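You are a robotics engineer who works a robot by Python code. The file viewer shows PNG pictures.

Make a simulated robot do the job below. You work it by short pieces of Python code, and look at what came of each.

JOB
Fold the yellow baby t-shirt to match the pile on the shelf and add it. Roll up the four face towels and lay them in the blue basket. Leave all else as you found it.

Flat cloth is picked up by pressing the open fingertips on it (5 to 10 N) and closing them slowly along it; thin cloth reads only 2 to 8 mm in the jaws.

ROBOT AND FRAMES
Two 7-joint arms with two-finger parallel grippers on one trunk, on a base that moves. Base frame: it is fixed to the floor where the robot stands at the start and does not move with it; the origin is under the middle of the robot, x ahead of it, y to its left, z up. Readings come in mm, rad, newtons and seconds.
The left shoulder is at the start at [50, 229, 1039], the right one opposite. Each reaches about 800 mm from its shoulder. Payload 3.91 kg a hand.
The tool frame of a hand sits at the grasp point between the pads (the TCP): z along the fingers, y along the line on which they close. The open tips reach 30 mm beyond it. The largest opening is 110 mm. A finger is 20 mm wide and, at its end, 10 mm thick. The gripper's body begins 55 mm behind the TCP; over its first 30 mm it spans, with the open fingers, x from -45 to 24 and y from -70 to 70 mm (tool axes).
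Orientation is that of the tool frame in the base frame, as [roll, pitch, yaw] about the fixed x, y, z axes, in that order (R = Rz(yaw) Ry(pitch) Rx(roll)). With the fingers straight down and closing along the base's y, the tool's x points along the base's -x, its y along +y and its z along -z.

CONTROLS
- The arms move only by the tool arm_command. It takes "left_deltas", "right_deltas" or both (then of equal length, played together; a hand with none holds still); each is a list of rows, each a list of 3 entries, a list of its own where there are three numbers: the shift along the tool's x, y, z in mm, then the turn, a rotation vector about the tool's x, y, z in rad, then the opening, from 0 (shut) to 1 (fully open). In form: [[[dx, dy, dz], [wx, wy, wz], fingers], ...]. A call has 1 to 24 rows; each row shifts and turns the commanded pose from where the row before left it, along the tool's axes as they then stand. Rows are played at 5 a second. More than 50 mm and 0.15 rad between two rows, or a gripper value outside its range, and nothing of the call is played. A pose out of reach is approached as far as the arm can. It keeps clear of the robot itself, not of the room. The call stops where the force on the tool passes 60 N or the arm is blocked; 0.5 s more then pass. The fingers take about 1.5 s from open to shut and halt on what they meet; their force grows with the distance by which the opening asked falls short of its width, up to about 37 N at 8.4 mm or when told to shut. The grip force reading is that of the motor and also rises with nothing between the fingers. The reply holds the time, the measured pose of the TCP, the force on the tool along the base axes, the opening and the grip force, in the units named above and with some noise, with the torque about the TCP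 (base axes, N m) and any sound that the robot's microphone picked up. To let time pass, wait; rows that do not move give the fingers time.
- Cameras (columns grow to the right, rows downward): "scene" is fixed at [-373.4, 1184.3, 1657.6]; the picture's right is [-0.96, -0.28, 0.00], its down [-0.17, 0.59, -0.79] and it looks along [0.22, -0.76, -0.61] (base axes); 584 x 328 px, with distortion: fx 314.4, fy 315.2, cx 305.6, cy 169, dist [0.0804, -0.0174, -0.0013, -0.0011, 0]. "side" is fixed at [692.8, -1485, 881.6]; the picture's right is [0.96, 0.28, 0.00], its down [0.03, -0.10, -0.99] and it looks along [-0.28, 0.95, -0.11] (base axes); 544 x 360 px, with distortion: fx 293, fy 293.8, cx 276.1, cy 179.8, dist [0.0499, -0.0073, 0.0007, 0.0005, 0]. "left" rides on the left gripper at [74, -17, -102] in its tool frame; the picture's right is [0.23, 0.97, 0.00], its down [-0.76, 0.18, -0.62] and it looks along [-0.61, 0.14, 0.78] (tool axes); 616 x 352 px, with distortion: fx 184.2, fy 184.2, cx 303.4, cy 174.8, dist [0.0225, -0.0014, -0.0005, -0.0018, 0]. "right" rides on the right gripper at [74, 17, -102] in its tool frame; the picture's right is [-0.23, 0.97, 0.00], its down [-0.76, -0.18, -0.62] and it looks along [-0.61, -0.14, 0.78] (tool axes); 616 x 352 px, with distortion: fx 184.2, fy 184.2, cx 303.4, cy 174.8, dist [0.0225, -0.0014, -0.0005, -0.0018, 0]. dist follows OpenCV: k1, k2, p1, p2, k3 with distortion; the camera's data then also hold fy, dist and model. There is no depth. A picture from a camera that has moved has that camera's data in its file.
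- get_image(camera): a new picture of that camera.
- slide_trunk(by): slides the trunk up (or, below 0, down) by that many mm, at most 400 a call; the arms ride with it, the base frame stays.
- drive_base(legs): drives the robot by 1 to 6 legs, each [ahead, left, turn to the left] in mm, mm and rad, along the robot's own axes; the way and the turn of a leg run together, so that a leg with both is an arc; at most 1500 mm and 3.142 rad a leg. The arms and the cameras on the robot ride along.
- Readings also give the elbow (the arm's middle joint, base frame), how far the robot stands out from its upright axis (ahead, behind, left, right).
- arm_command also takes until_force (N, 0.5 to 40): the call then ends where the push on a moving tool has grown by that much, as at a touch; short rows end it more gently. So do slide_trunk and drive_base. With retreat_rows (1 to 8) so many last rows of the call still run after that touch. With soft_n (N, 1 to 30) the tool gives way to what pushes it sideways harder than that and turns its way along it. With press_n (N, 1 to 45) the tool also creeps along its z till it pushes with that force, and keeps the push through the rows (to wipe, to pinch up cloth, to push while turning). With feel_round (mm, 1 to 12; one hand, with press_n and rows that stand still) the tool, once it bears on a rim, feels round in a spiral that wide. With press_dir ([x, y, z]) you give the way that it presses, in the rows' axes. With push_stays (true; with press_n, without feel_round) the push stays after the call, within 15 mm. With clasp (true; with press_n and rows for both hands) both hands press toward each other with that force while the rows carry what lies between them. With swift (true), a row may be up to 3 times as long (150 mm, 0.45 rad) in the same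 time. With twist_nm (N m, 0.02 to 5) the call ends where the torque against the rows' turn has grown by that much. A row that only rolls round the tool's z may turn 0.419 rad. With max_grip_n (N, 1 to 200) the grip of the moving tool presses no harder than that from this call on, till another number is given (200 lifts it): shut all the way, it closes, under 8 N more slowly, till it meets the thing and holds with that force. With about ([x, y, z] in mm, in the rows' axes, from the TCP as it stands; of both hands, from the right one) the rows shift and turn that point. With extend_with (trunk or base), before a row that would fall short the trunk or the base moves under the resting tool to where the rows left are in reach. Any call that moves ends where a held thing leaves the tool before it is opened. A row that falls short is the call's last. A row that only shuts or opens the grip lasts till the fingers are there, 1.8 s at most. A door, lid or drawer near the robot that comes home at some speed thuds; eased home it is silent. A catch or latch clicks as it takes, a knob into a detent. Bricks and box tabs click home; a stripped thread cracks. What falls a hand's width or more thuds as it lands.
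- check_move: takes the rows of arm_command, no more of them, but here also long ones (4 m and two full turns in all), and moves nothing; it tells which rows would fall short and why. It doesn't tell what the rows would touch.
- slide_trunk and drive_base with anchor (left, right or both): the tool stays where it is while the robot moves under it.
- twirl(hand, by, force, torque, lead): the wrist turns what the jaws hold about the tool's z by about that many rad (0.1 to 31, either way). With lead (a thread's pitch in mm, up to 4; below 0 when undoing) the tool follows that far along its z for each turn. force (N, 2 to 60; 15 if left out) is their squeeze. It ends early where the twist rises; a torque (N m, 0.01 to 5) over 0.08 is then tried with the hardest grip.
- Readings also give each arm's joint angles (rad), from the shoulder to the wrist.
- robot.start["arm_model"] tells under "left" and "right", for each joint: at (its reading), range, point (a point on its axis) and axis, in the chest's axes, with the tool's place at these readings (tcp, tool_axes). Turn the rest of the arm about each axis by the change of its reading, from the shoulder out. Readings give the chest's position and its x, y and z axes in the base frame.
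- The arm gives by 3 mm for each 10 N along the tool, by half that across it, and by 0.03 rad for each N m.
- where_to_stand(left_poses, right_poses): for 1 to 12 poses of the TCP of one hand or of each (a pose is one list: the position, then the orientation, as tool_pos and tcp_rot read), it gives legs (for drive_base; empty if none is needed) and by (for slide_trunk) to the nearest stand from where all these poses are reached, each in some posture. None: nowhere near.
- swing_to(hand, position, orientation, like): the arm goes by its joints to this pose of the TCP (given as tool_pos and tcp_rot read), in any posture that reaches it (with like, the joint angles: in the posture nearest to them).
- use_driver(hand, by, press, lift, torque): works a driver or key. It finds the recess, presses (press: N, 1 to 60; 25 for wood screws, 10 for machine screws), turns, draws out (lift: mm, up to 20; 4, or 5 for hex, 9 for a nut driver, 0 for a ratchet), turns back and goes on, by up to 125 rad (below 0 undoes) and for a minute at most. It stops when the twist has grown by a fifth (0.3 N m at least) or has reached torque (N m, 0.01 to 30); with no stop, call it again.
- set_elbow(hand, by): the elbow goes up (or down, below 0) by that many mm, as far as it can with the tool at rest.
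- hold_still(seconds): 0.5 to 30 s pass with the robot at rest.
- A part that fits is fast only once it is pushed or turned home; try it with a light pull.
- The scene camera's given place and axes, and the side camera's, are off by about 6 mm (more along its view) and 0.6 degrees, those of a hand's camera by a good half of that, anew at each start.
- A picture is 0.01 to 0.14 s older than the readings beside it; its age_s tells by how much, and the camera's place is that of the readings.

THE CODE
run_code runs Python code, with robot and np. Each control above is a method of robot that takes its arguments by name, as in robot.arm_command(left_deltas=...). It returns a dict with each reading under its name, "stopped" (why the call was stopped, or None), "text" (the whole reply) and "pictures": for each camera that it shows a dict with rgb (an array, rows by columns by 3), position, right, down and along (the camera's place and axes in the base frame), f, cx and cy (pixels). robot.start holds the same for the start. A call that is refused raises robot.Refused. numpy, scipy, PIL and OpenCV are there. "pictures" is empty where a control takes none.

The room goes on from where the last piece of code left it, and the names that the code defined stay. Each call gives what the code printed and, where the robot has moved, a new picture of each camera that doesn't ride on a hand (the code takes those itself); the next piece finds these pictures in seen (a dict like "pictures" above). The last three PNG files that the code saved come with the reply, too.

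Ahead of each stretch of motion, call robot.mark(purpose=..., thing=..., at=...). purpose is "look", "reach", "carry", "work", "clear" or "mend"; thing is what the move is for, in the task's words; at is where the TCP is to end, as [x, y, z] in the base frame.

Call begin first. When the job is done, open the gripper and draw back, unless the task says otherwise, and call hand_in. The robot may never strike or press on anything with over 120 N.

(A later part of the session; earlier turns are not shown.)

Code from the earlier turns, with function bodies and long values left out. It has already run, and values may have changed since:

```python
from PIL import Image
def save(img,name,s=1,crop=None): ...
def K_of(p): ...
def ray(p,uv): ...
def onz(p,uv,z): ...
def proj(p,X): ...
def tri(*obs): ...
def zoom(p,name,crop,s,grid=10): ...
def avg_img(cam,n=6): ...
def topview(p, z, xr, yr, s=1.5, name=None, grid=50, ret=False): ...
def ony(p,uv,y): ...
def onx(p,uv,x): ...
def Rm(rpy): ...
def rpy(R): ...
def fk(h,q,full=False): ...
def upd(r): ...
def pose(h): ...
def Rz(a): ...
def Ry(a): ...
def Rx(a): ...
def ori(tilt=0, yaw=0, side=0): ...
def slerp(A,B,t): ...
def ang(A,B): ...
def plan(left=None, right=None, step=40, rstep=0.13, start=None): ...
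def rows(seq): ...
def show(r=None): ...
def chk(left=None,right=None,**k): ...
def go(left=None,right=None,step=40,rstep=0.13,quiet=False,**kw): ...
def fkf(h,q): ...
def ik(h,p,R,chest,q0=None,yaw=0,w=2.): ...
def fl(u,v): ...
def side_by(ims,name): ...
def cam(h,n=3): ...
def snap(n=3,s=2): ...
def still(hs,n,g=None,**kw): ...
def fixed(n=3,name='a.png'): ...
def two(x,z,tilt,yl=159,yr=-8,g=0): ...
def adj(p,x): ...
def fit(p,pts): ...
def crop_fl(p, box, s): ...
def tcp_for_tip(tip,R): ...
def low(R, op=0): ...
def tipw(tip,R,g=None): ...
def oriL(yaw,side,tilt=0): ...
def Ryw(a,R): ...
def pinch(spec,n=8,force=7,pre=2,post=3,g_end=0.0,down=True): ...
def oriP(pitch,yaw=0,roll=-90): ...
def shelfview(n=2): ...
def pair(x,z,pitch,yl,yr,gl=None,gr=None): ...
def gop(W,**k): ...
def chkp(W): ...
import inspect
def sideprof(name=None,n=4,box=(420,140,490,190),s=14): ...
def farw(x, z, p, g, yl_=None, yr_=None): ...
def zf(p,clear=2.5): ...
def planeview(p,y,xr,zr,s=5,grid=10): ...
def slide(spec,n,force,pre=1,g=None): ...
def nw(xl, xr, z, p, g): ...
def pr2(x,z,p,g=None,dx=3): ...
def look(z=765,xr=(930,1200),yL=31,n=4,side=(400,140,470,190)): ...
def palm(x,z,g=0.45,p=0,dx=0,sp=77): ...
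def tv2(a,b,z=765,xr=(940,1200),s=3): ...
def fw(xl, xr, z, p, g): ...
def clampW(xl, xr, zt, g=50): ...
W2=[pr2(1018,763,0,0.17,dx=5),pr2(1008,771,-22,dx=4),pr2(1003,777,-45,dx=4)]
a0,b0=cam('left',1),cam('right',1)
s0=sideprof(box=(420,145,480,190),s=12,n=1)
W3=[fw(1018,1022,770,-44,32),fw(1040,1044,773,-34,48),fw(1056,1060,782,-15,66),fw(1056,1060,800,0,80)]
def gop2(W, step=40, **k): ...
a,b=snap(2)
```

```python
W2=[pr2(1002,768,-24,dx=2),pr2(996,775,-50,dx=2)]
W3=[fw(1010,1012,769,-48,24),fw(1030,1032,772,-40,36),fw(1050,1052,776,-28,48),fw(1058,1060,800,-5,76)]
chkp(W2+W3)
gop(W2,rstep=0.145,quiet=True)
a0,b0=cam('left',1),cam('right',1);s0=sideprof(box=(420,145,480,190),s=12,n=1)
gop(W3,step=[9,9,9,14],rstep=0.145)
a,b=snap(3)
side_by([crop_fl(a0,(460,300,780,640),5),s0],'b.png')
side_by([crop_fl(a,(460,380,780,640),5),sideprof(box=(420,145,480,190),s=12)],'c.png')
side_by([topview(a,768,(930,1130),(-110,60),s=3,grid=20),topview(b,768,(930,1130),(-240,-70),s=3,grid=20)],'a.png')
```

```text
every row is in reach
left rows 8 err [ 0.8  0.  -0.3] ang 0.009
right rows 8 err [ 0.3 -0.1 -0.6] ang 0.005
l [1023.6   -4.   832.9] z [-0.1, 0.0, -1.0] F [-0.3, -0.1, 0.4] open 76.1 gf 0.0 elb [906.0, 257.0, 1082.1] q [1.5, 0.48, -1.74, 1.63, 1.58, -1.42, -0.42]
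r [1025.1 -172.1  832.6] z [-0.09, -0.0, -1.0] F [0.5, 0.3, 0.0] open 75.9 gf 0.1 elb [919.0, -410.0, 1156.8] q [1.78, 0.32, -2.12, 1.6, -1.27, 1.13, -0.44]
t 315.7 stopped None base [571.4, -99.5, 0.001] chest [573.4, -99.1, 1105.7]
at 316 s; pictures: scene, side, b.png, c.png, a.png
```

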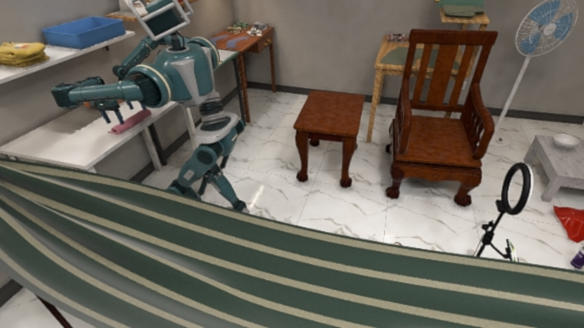

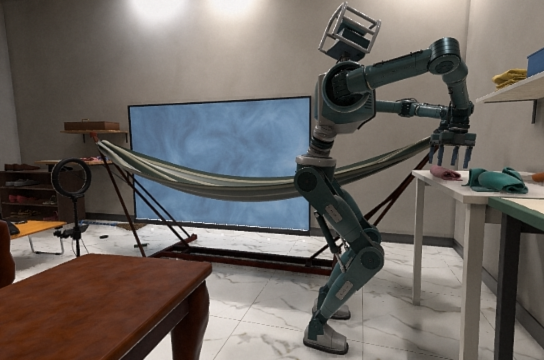

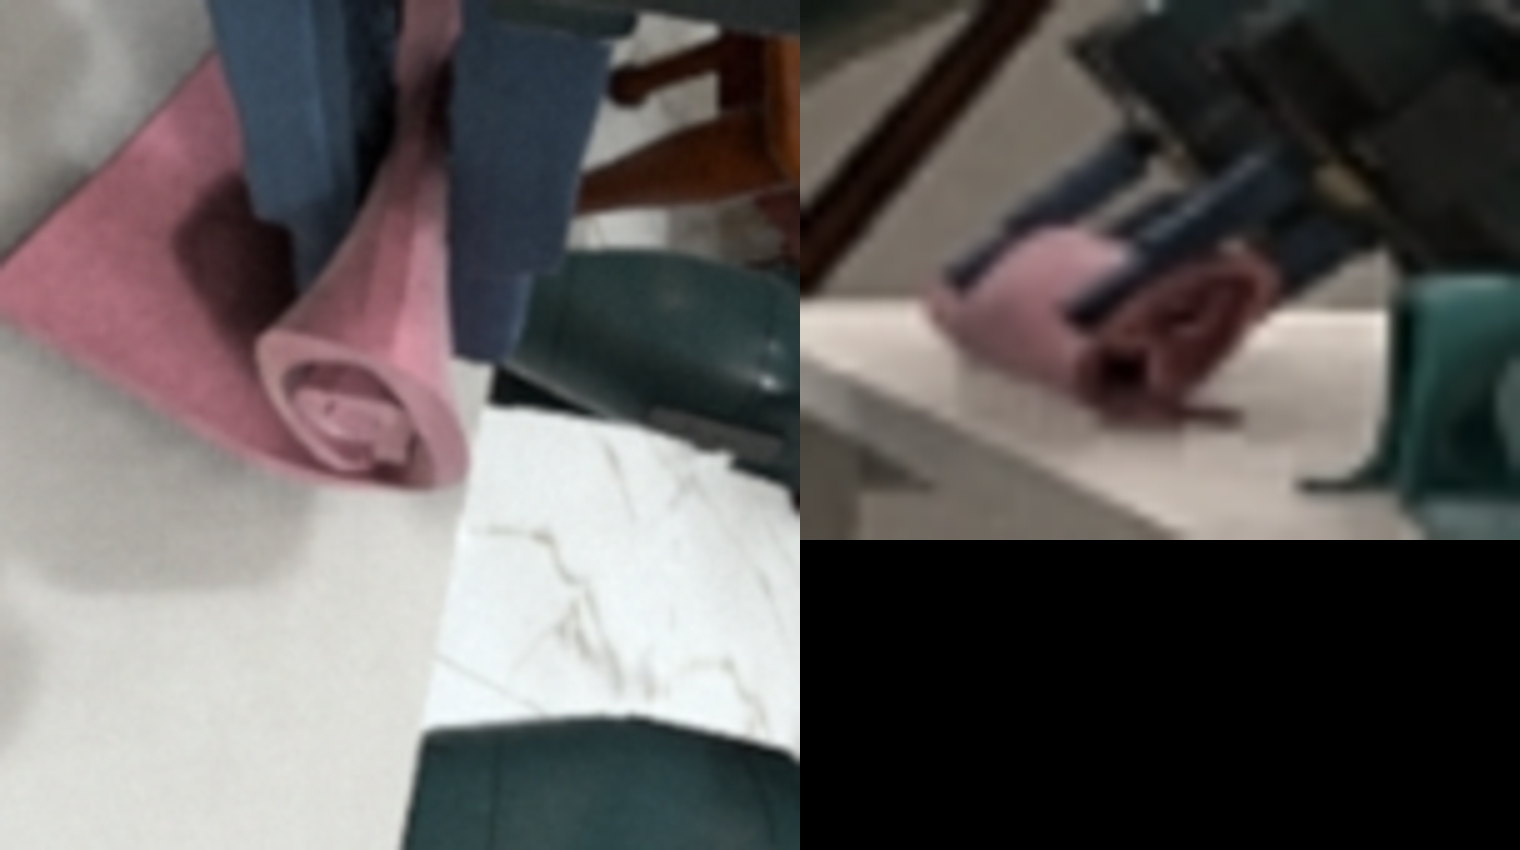

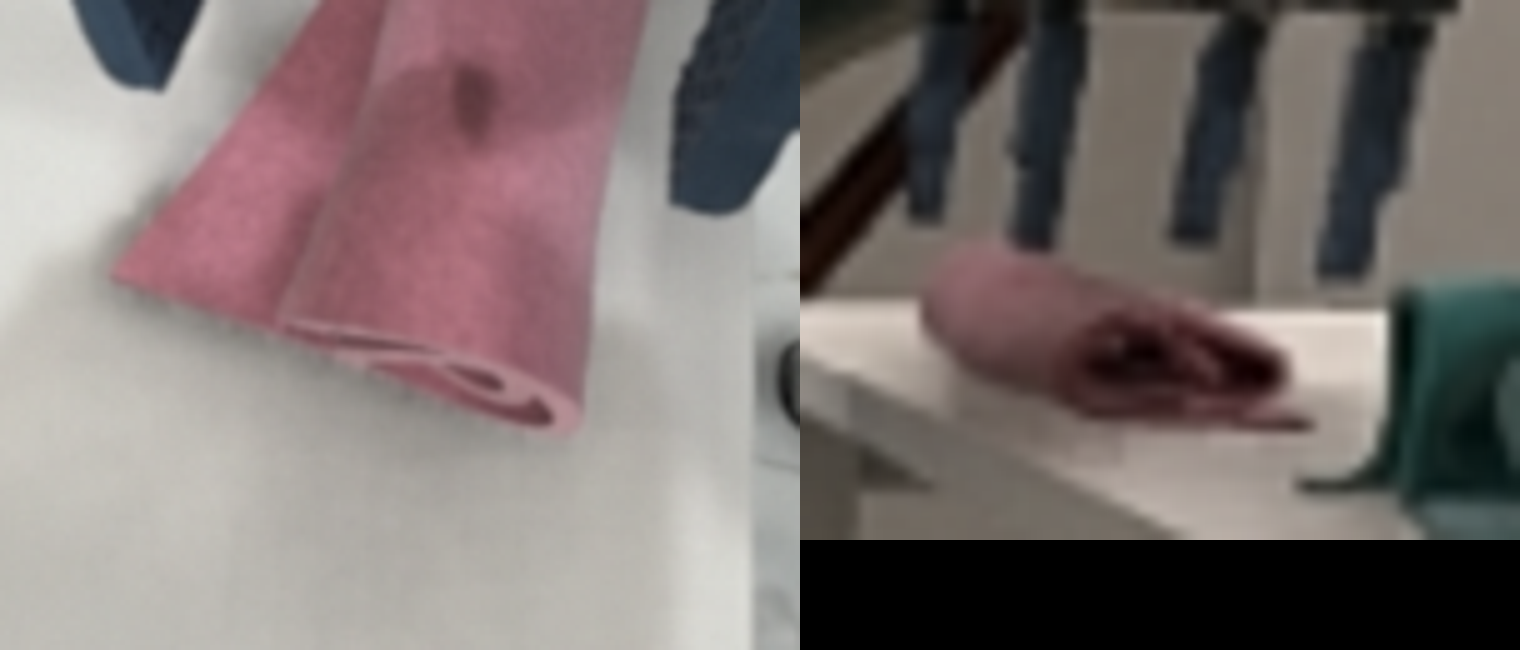

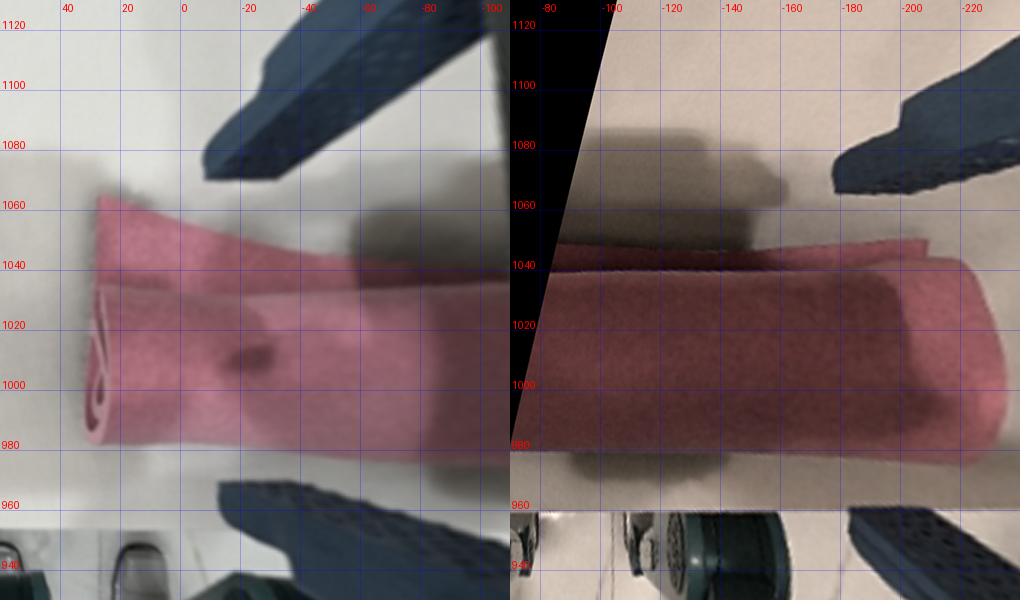

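```python
robot.mark(purpose='reach',thing='teal face towel',at=[1040,-430,930])
go(left=[((1040,-4,930),oriP(0),0.5)],right=[((1040,-172,930),oriP(0),0.5)],quiet=True)
r=upd(robot.drive_base(legs=[[0,-250,0]]));show()
a,b=snap(4)
side_by([topview(a,770,(930,1460),(-620,-150),s=1.7),topview(b,770,(930,1460),(-620,-150),s=1.7)],'a.png')
```

```text
l [1040.2 -251.   929.4] z [-0.0, -0.0, -1.0] F [0.0, -0.1, 0.5] open 54.8 gf 0.1 elb [902.9, 16.9, 1130.0] q [1.66, 0.51, -1.65, 1.67, 1.65, -1.53, -0.42]
r [1039.4 -419.9  929.9] z [-0.0, 0.0, -1.0] F [-0.2, 0.4, -0.3] open 54.6 gf 0.0 elb [900.0, -671.0, 1208.1] q [1.95, 0.37, -2.03, 1.64, -1.22, 1.25, -0.44]
t 319.6 stopped None base [574.2, -343.1, 0.002] chest [573.0, -345.1, 1106.3]
at 320 s; pictures: scene, side, l.png, r.png, a.png
```

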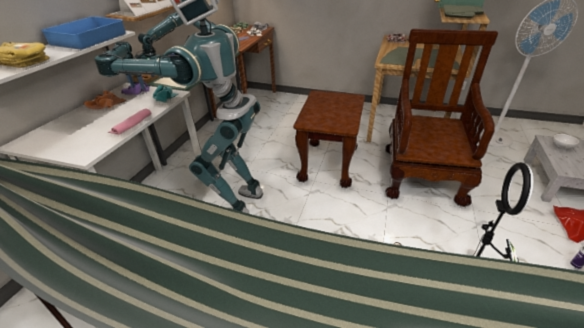

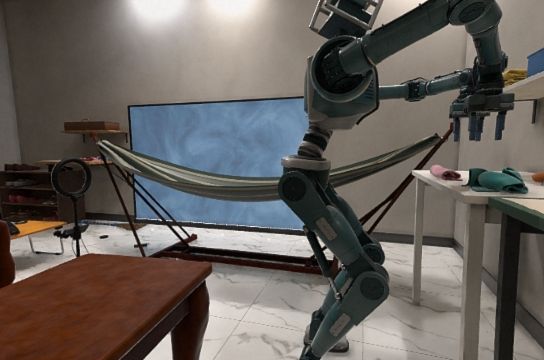

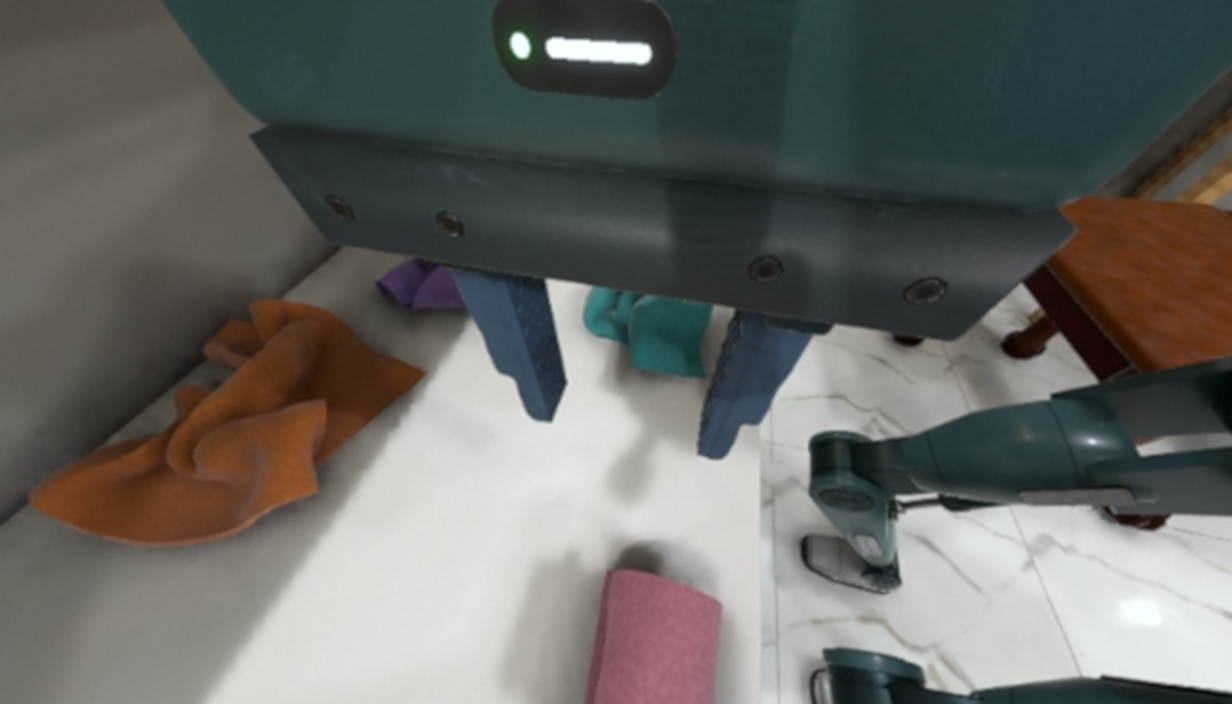

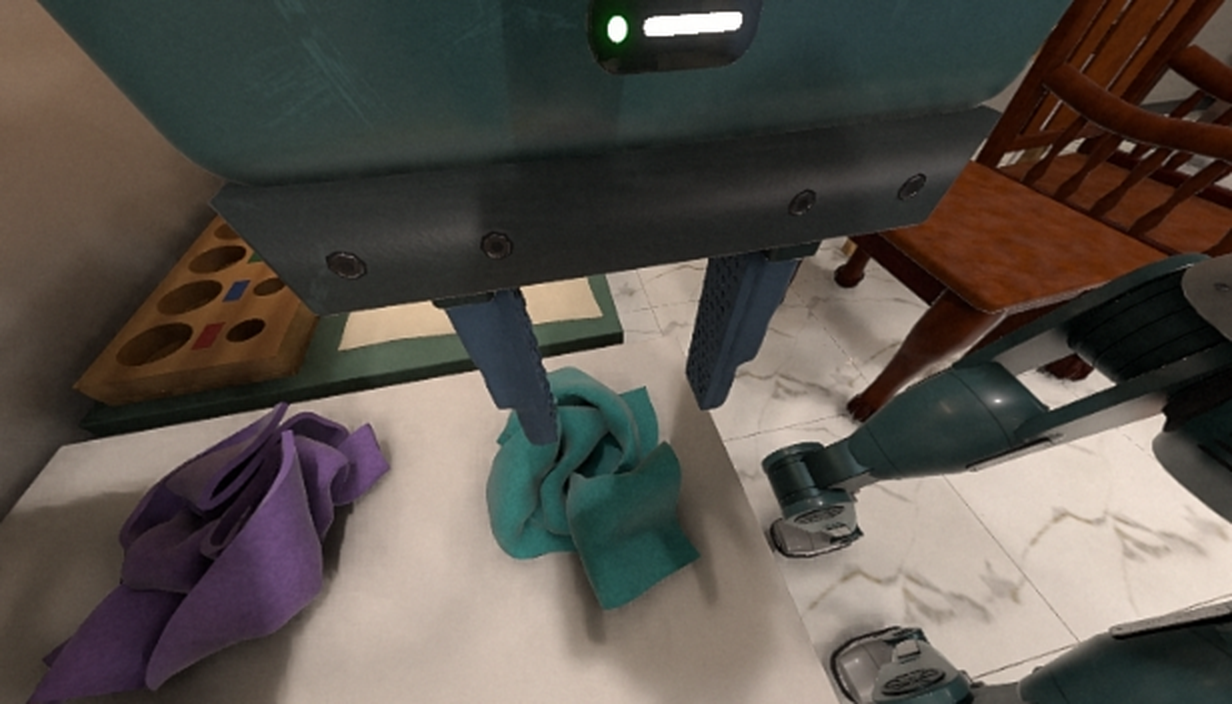

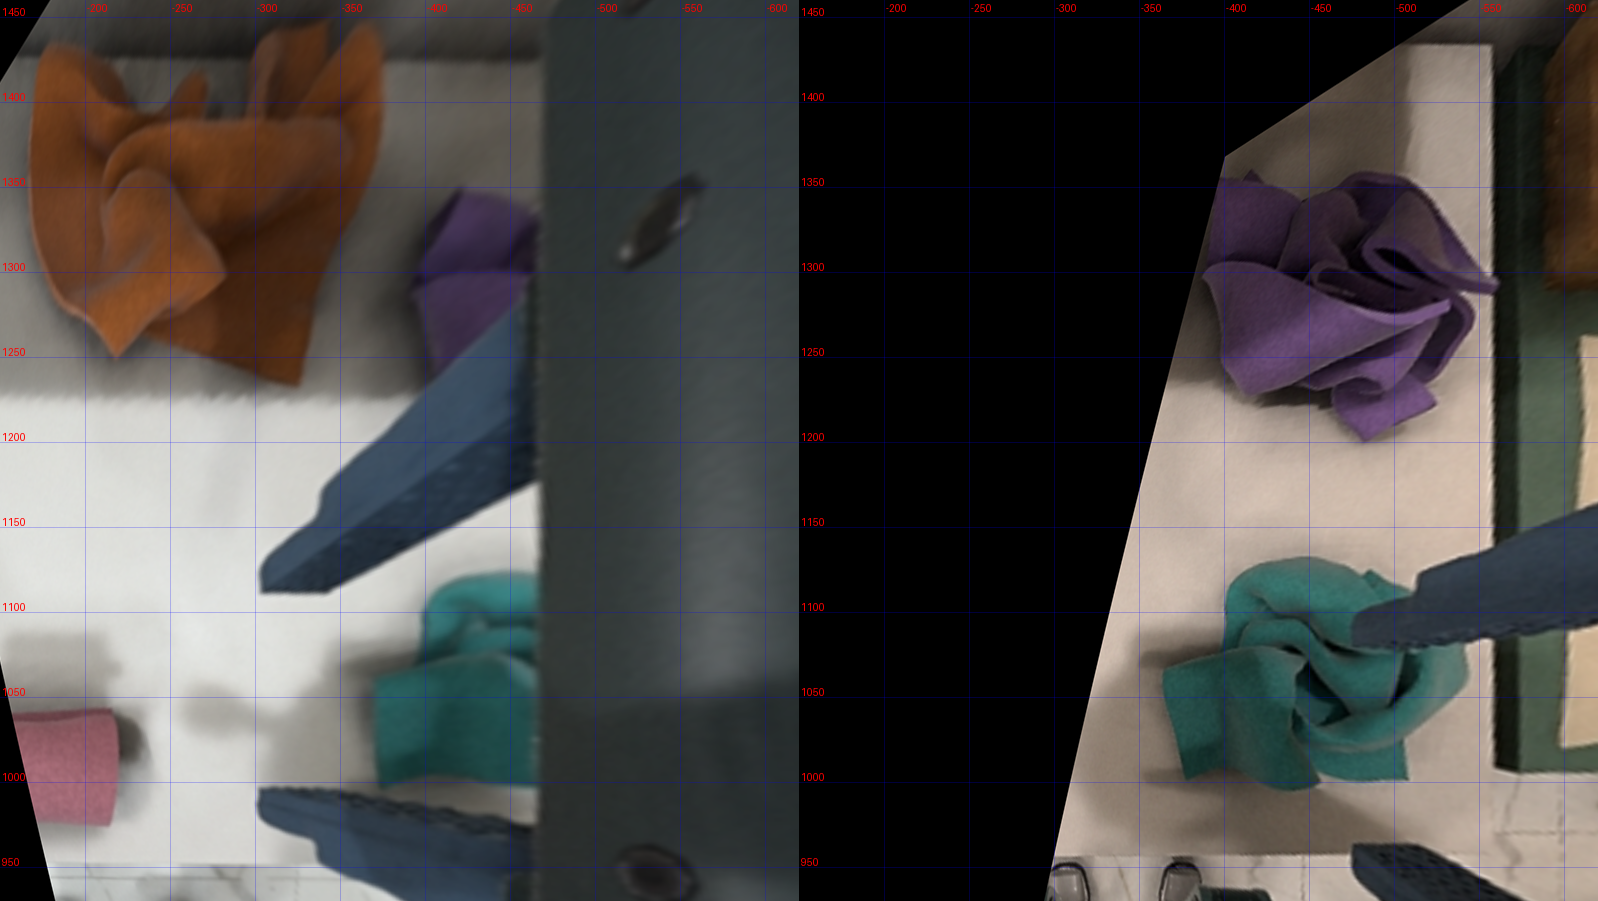

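```python
b=cam('right',12);a=cam('left',8)
def enh(im,g=1.6):
    x=np.asarray(im).astype(float)/255;return Image.fromarray((np.clip(x**0.75*g*0.8,0,1)*255).astype(np.uint8))
enh(crop_fl(b,(460,340,740,630),8)).save('a.png')
side_by([enh(crop_fl(a,(560,270,760,400),8)),enh(sideprof(box=(460,155,535,200),s=12,n=8))],'b.png')
S=avg_img('scene',8)
enh(Image.fromarray(S['rgb']).crop((75,70,195,125)).resize((1440,660),Image.BICUBIC)).save('c.png')
```

```text
at 320 s; pictures: a.png, b.png, c.png
```

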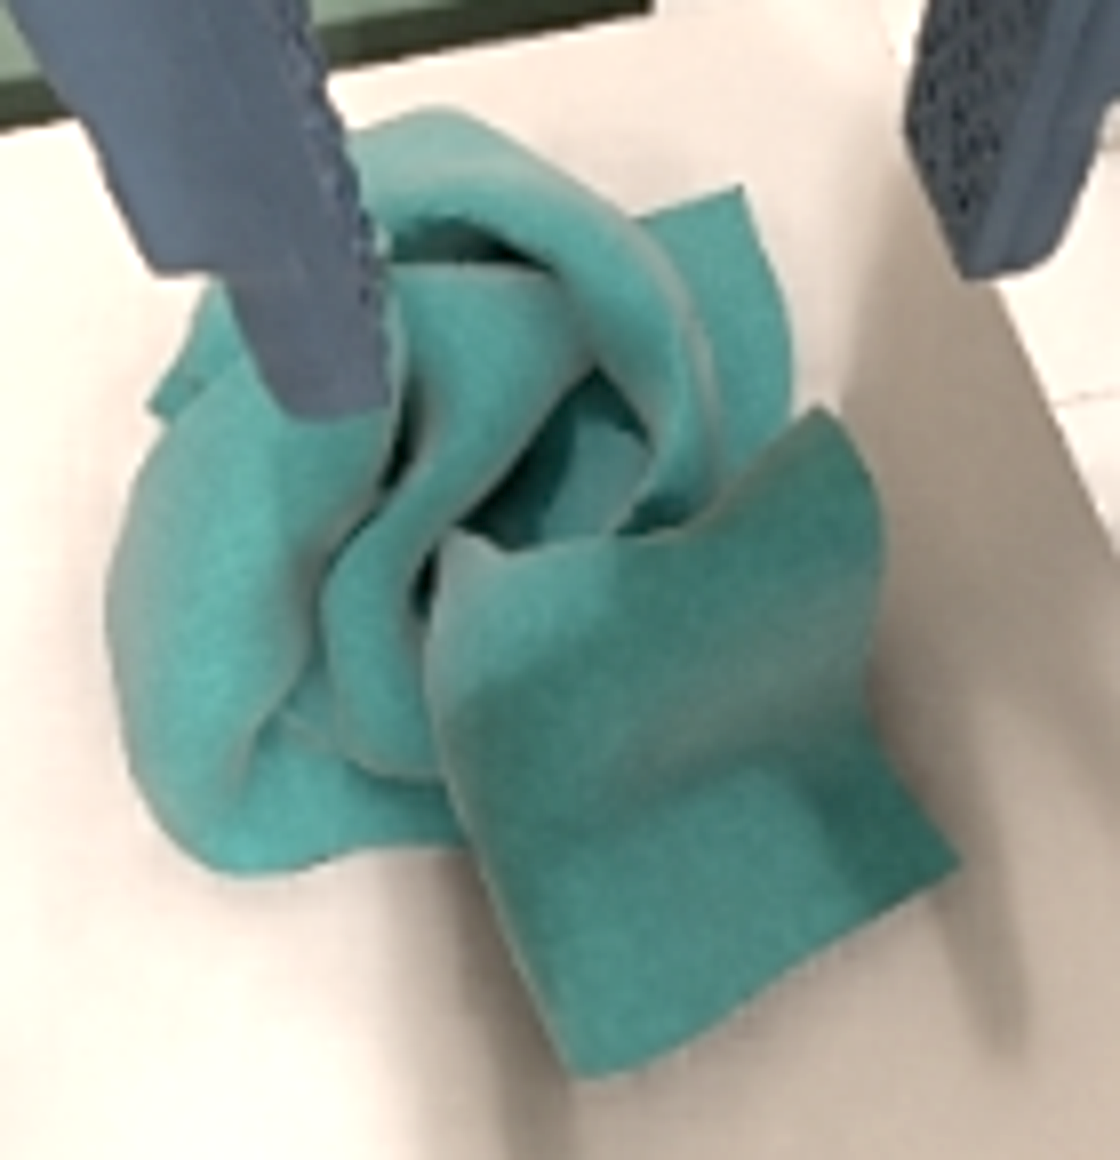

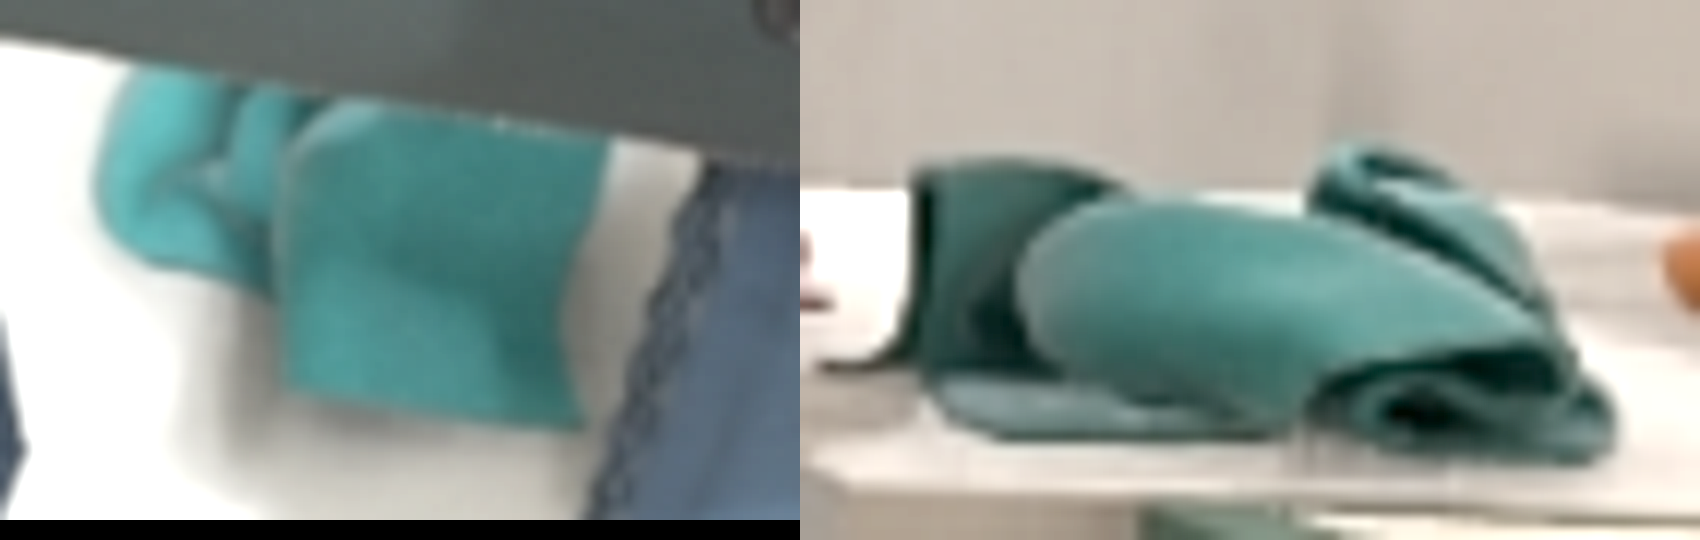

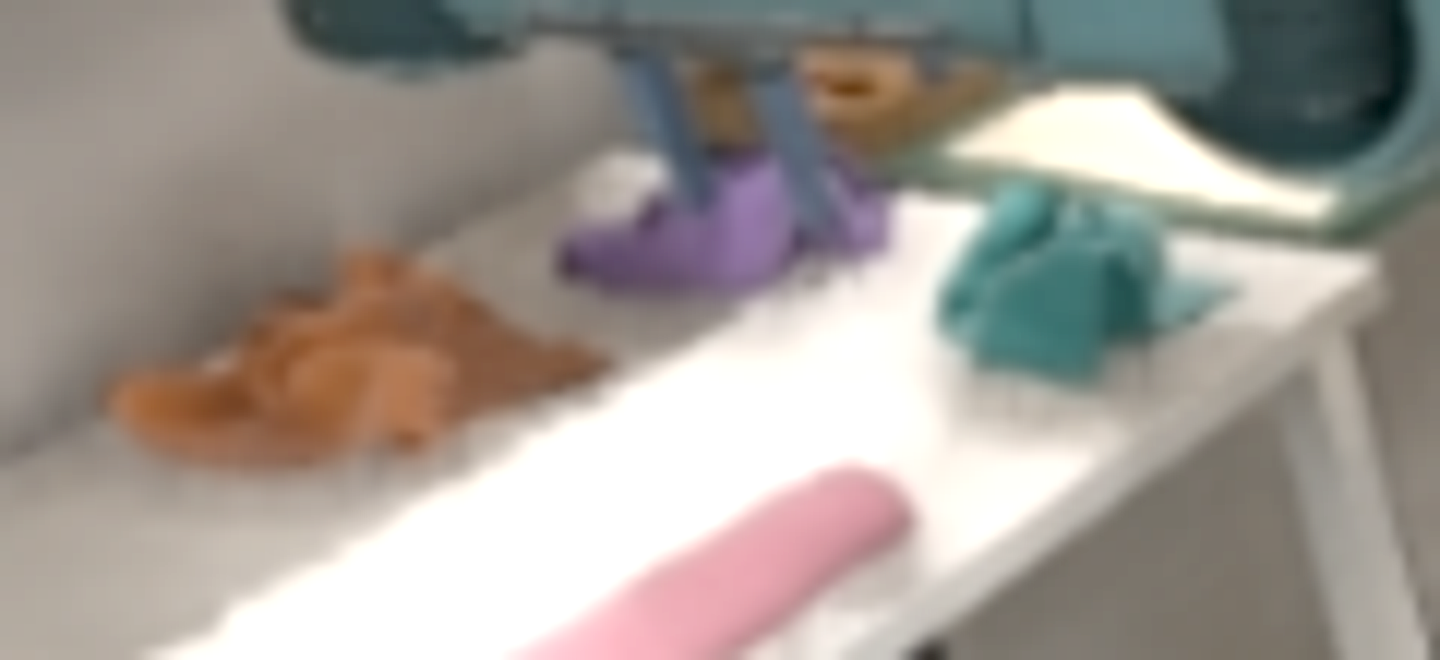

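```python
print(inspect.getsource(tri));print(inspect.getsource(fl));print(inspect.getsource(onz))
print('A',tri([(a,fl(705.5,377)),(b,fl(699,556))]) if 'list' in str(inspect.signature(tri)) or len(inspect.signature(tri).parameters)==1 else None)
```

```text
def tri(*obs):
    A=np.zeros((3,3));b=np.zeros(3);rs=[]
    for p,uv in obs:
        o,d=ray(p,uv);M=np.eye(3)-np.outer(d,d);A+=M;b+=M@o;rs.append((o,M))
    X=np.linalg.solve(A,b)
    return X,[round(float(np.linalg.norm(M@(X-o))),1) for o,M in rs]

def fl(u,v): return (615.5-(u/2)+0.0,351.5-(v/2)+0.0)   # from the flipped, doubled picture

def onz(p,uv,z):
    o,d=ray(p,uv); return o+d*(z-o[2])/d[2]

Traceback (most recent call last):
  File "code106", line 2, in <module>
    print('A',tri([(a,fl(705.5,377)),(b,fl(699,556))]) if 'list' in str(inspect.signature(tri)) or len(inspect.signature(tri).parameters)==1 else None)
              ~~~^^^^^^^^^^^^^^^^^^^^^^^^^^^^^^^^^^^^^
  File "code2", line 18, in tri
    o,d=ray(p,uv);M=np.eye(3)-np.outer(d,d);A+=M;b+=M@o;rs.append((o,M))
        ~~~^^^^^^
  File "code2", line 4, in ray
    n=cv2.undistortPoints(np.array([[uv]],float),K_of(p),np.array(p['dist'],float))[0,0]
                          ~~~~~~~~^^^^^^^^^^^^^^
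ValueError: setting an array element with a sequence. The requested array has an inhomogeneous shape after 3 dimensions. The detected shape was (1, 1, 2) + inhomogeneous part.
at 320 s; pictures: none, as the robot has not moved
```

```python
print('A',tri((a,fl(705.5,377)),(b,fl(699.5,556))))
print('A2',tri((a,fl(632,367)),(b,fl(606,610))))
print('B',onz(b,fl(645.5,386),758),'C',onz(b,fl(497,442),760))
print('ridge',onz(b,fl(665,442),800))
for p,uv in ((b,(699.5,556)),(b,(606,610)),(b,(679,515))):
    print([onz(p,fl(*uv),z).round(0).tolist() for z in (758,775,790)])
```

```text
A (array([ 998.1, -379. ,  762.3]), [2.2, 2.2])
A2 (array([1062.1, -363.6,  778.7]), [2.7, 2.7])
B [ 998.6 -515.9  758. ] C [1127.5 -490.6  760. ]
ridge [1006.9 -443.   800. ]
[[999.0, -379.0, 758.0], [1003.0, -377.0, 775.0], [1006.0, -375.0, 790.0]]
[[1065.0, -365.0, 758.0], [1065.0, -363.0, 775.0], [1064.0, -362.0, 790.0]]
[[1004.0, -406.0, 758.0], [1008.0, -402.0, 775.0], [1011.0, -399.0, 790.0]]
at 320 s; pictures: none, as the robot has not moved
```

```python
def fw1(x,y,z,p,g,roll=-90):
    c=np.array([np.cos(np.radians(p)),np.sin(np.radians(p))]);t=np.array([x,z])-max(g,6)/2*c
    return tipw((t[0],y,t[1]),oriP(p,0,roll),g/110)
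robot.mark(purpose='work',thing='teal face towel: open it out',at=[985,-285,790])
go(left=[fw1(1008,-375,830,-5,36),fw1(1004,-390,775,-5,36),fw1(1004,-390,761,-5,36)],
   right=[((1010,-560,890),oriP(0),0.4),((1005,-575,870),oriP(0),0.4),((1005,-575,868),oriP(0),0.4)],step=[40,25,8],quiet=True)
slide({'left':(0,105,0)},7,3.5,pre=2)
a,b=snap(3)
side_by([topview(a,762,(930,1230),(-600,-200),s=2,grid=25),topview(b,762,(930,1230),(-600,-200),s=2,grid=25)],'a.png')
```

```text
l [ 988.8 -284.7  789.7] z [-0.08, -0.0, -1.0] F [-0.4, -1.0, 3.3] open 35.6 gf 0.0 elb [911.9, -10.0, 1061.1] q [1.43, 0.41, -1.8, 1.69, 1.49, -1.32, -0.28]
r [1004.9 -575.6  867.8] z [0.0, 0.0, -1.0] F [-0.1, 0.2, 0.0] open 43.6 gf 0.1 elb [832.2, -796.1, 1166.9] q [1.91, 0.85, -2.16, 1.91, -1.47, 1.19, -0.59]
t 324.2 stopped None base [574.2, -343.4, 0.002] chest [572.9, -345.6, 1106.3]
at 325 s; pictures: scene, side, l.png, r.png, a.png
```

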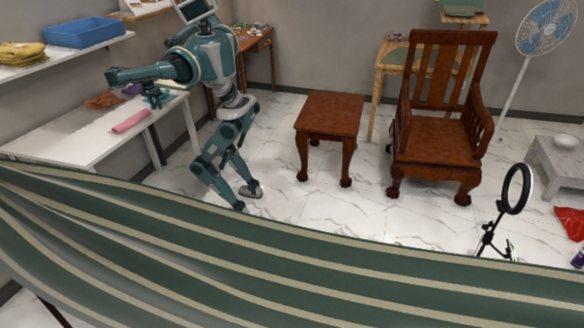

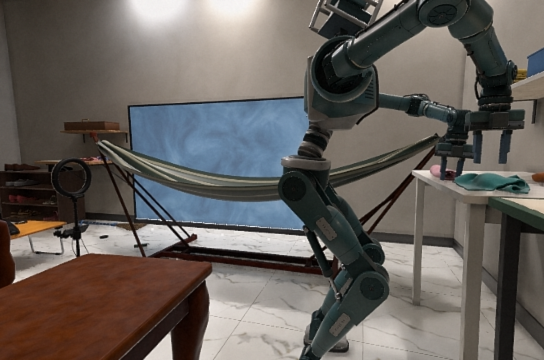

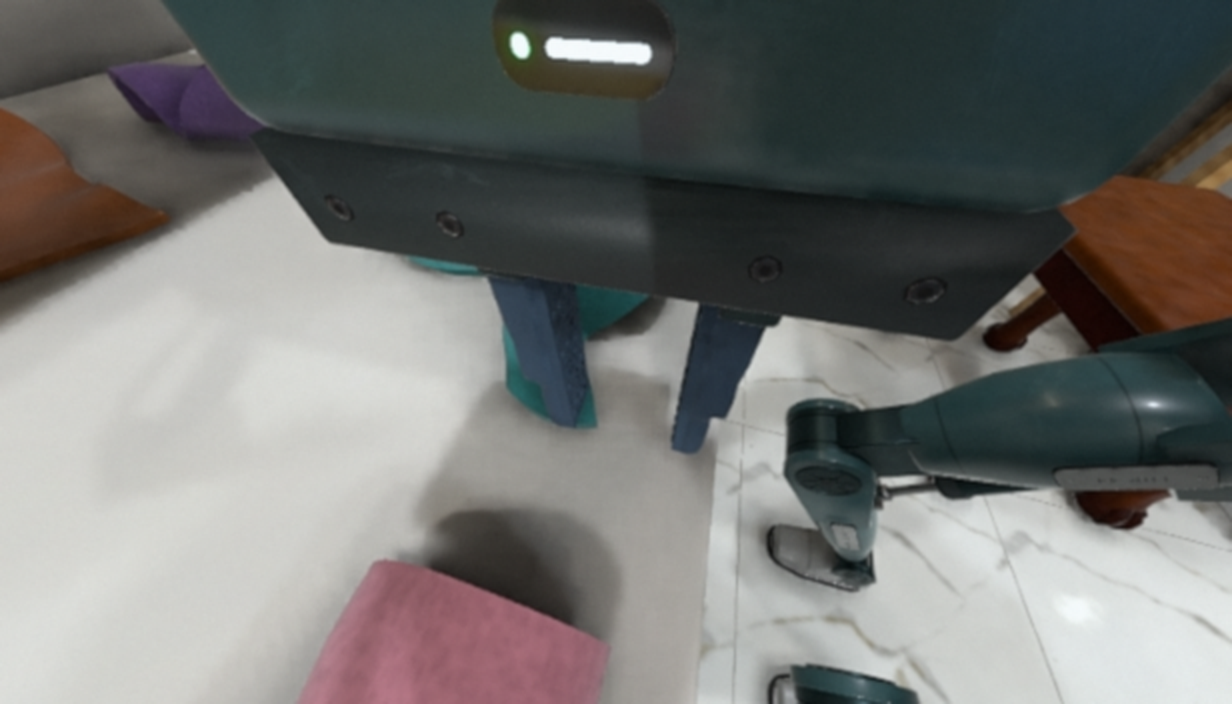

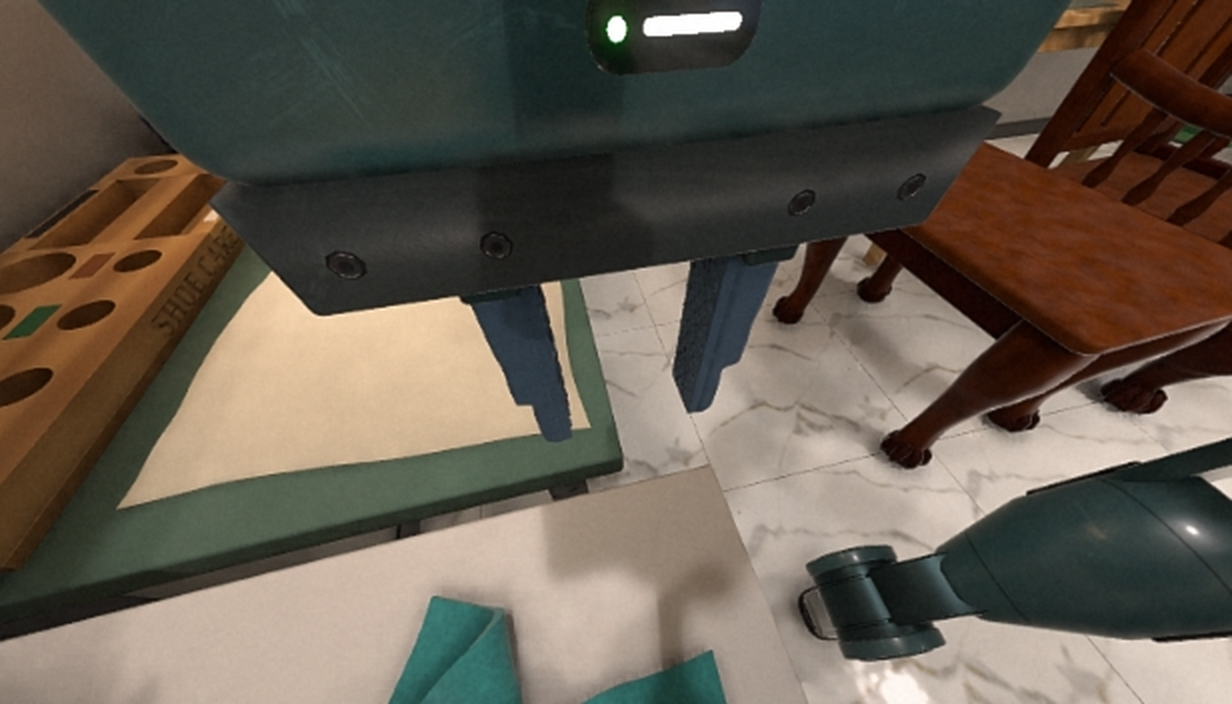

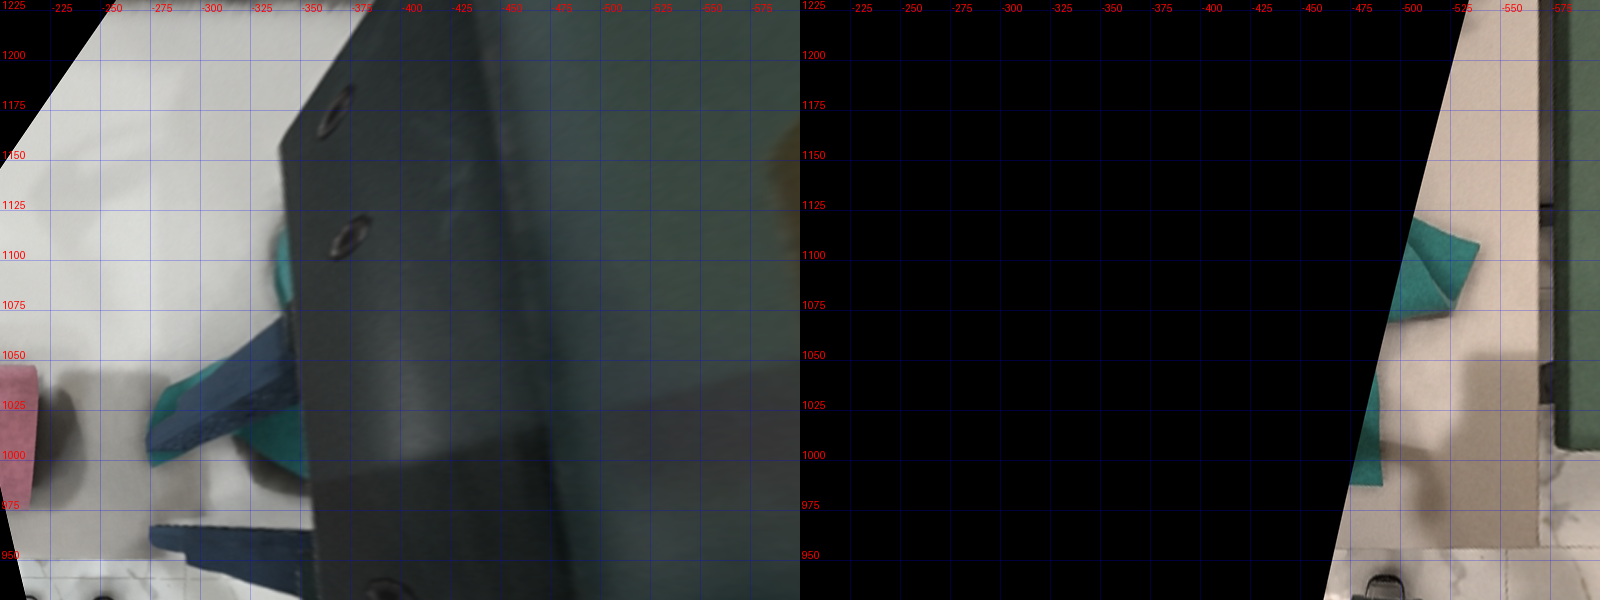

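```python
robot.mark(purpose='reach',thing='teal face towel: right corner',at=[1015,-478,790])
go(right=[((1015,-470,875),oriP(0),0.42)],quiet=True)
a,b=snap(3)
S=avg_img('scene',6)
side_by([topview(b,762,(930,1230),(-600,-330),s=2.5,grid=25),enh(Image.fromarray(S['rgb']).crop((125,75,195,120)).resize((980,630),Image.BICUBIC))],'a.png')
enh(sideprof(box=(440,155,535,200),s=14,n=6)).save('b.png')
```

```text
at 326 s; pictures: scene, side, r.png, a.png, b.png
```

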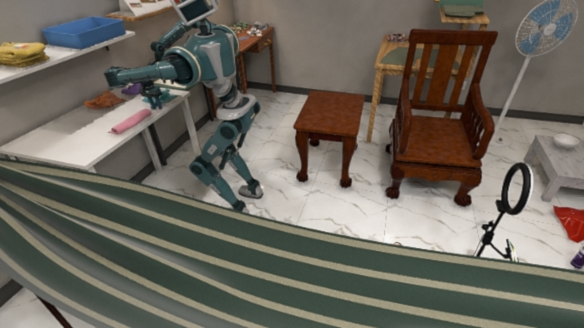

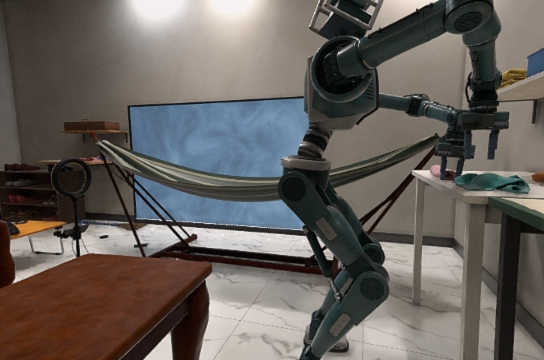

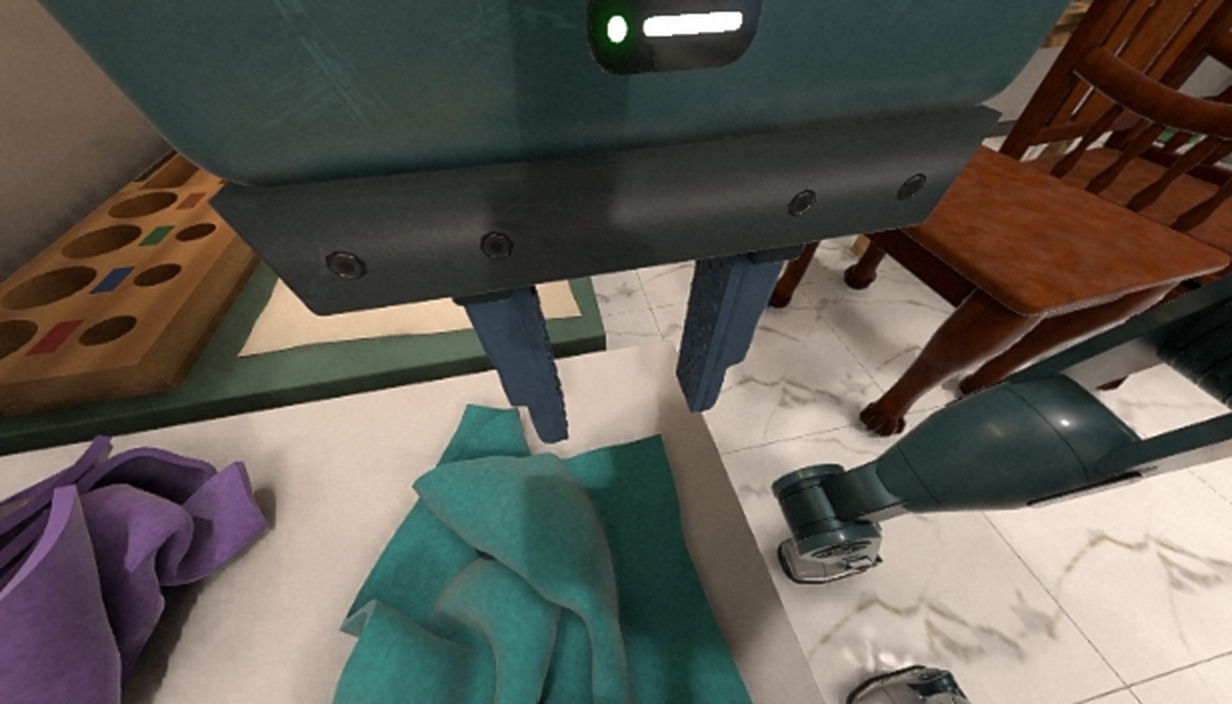

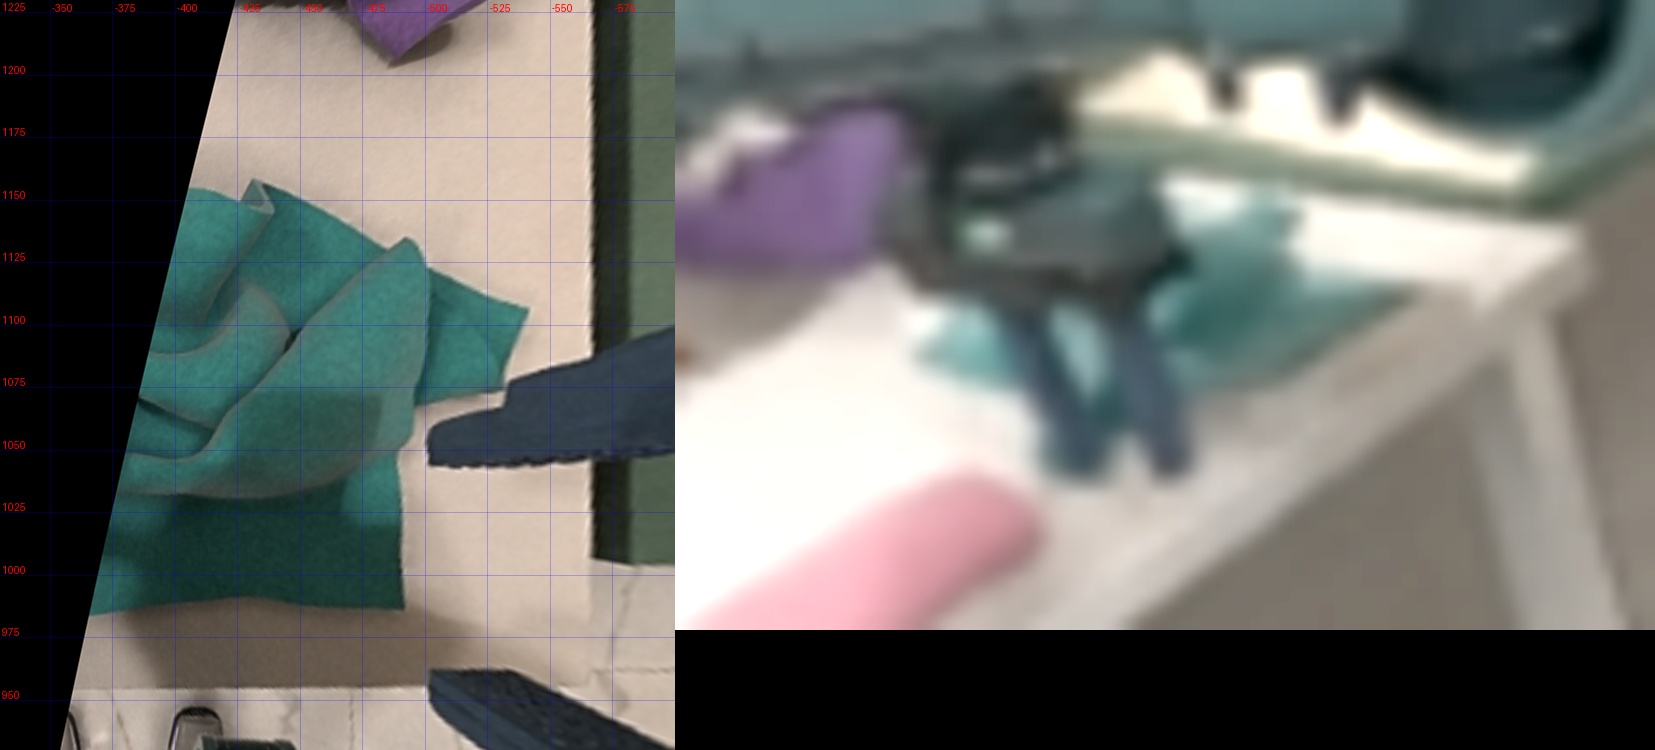

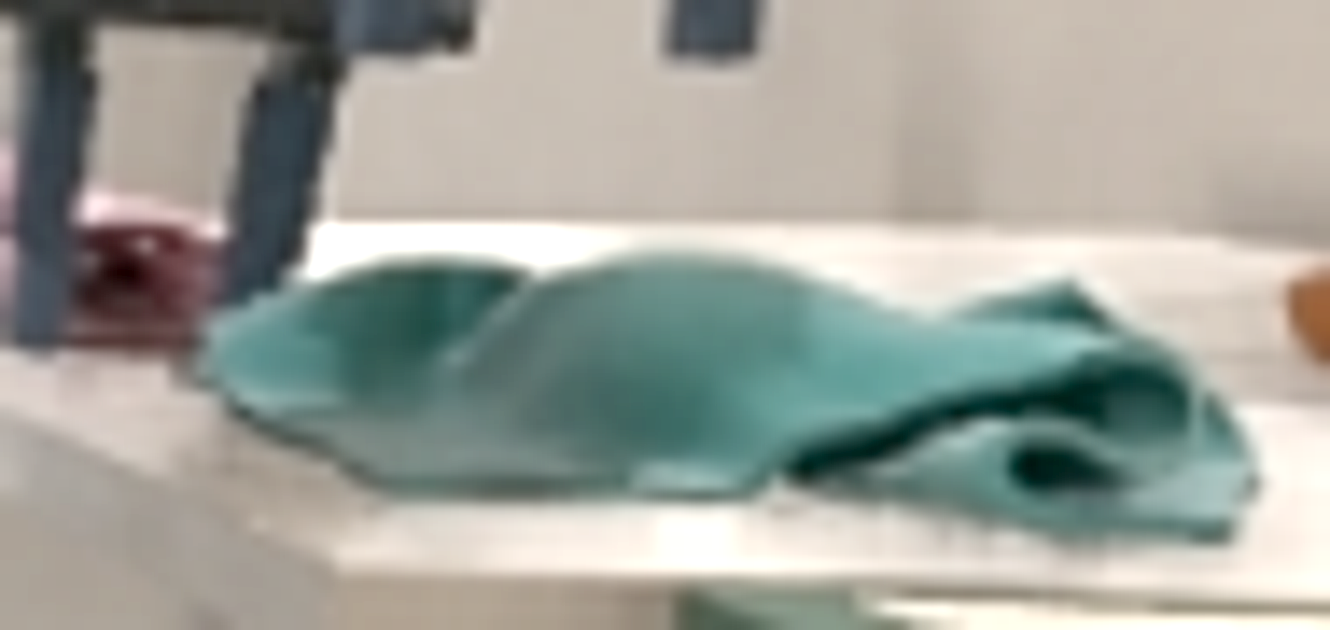

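```python
EL,ER=951,955
go(left=[fw1(1008,-285,768,-4,40),fw1(1015,-288,764,-3,44),fw1(1015,-288,760,-3,44)],
   right=[fw1(1006,-477,810,-3,44),fw1(1005,-478,772,-3,44),fw1(1005,-478,760,-3,44)],step=[30,20,6],quiet=True)
slide({'left':(-56,22,0),'right':(-43,3,0)},5,3,pre=2)
a,b=snap(3)
side_by([topview(a,758,(900,1150),(-400,-200),s=3,grid=20),topview(b,758,(900,1150),(-560,-360),s=3,grid=20)],'a.png')
```

```text
l [ 938.6 -266.5  789.1] z [-0.05, 0.0, -1.0] F [1.1, -0.7, 3.7] open 43.8 gf 0.9 elb [899.1, 18.1, 1059.9] q [1.42, 0.51, -1.83, 1.93, 1.38, -1.32, -0.12]
r [ 943.1 -474.9  788.7] z [-0.05, 0.0, -1.0] F [1.2, -0.2, 3.0] open 43.6 gf 0.6 elb [893.0, -725.0, 1134.1] q [1.71, 0.56, -2.18, 1.98, -1.62, 1.04, -0.18]
t 329.0 stopped None base [574.2, -343.4, 0.002] chest [572.9, -345.6, 1106.8]
at 329 s; pictures: scene, side, l.png, r.png, a.png
```

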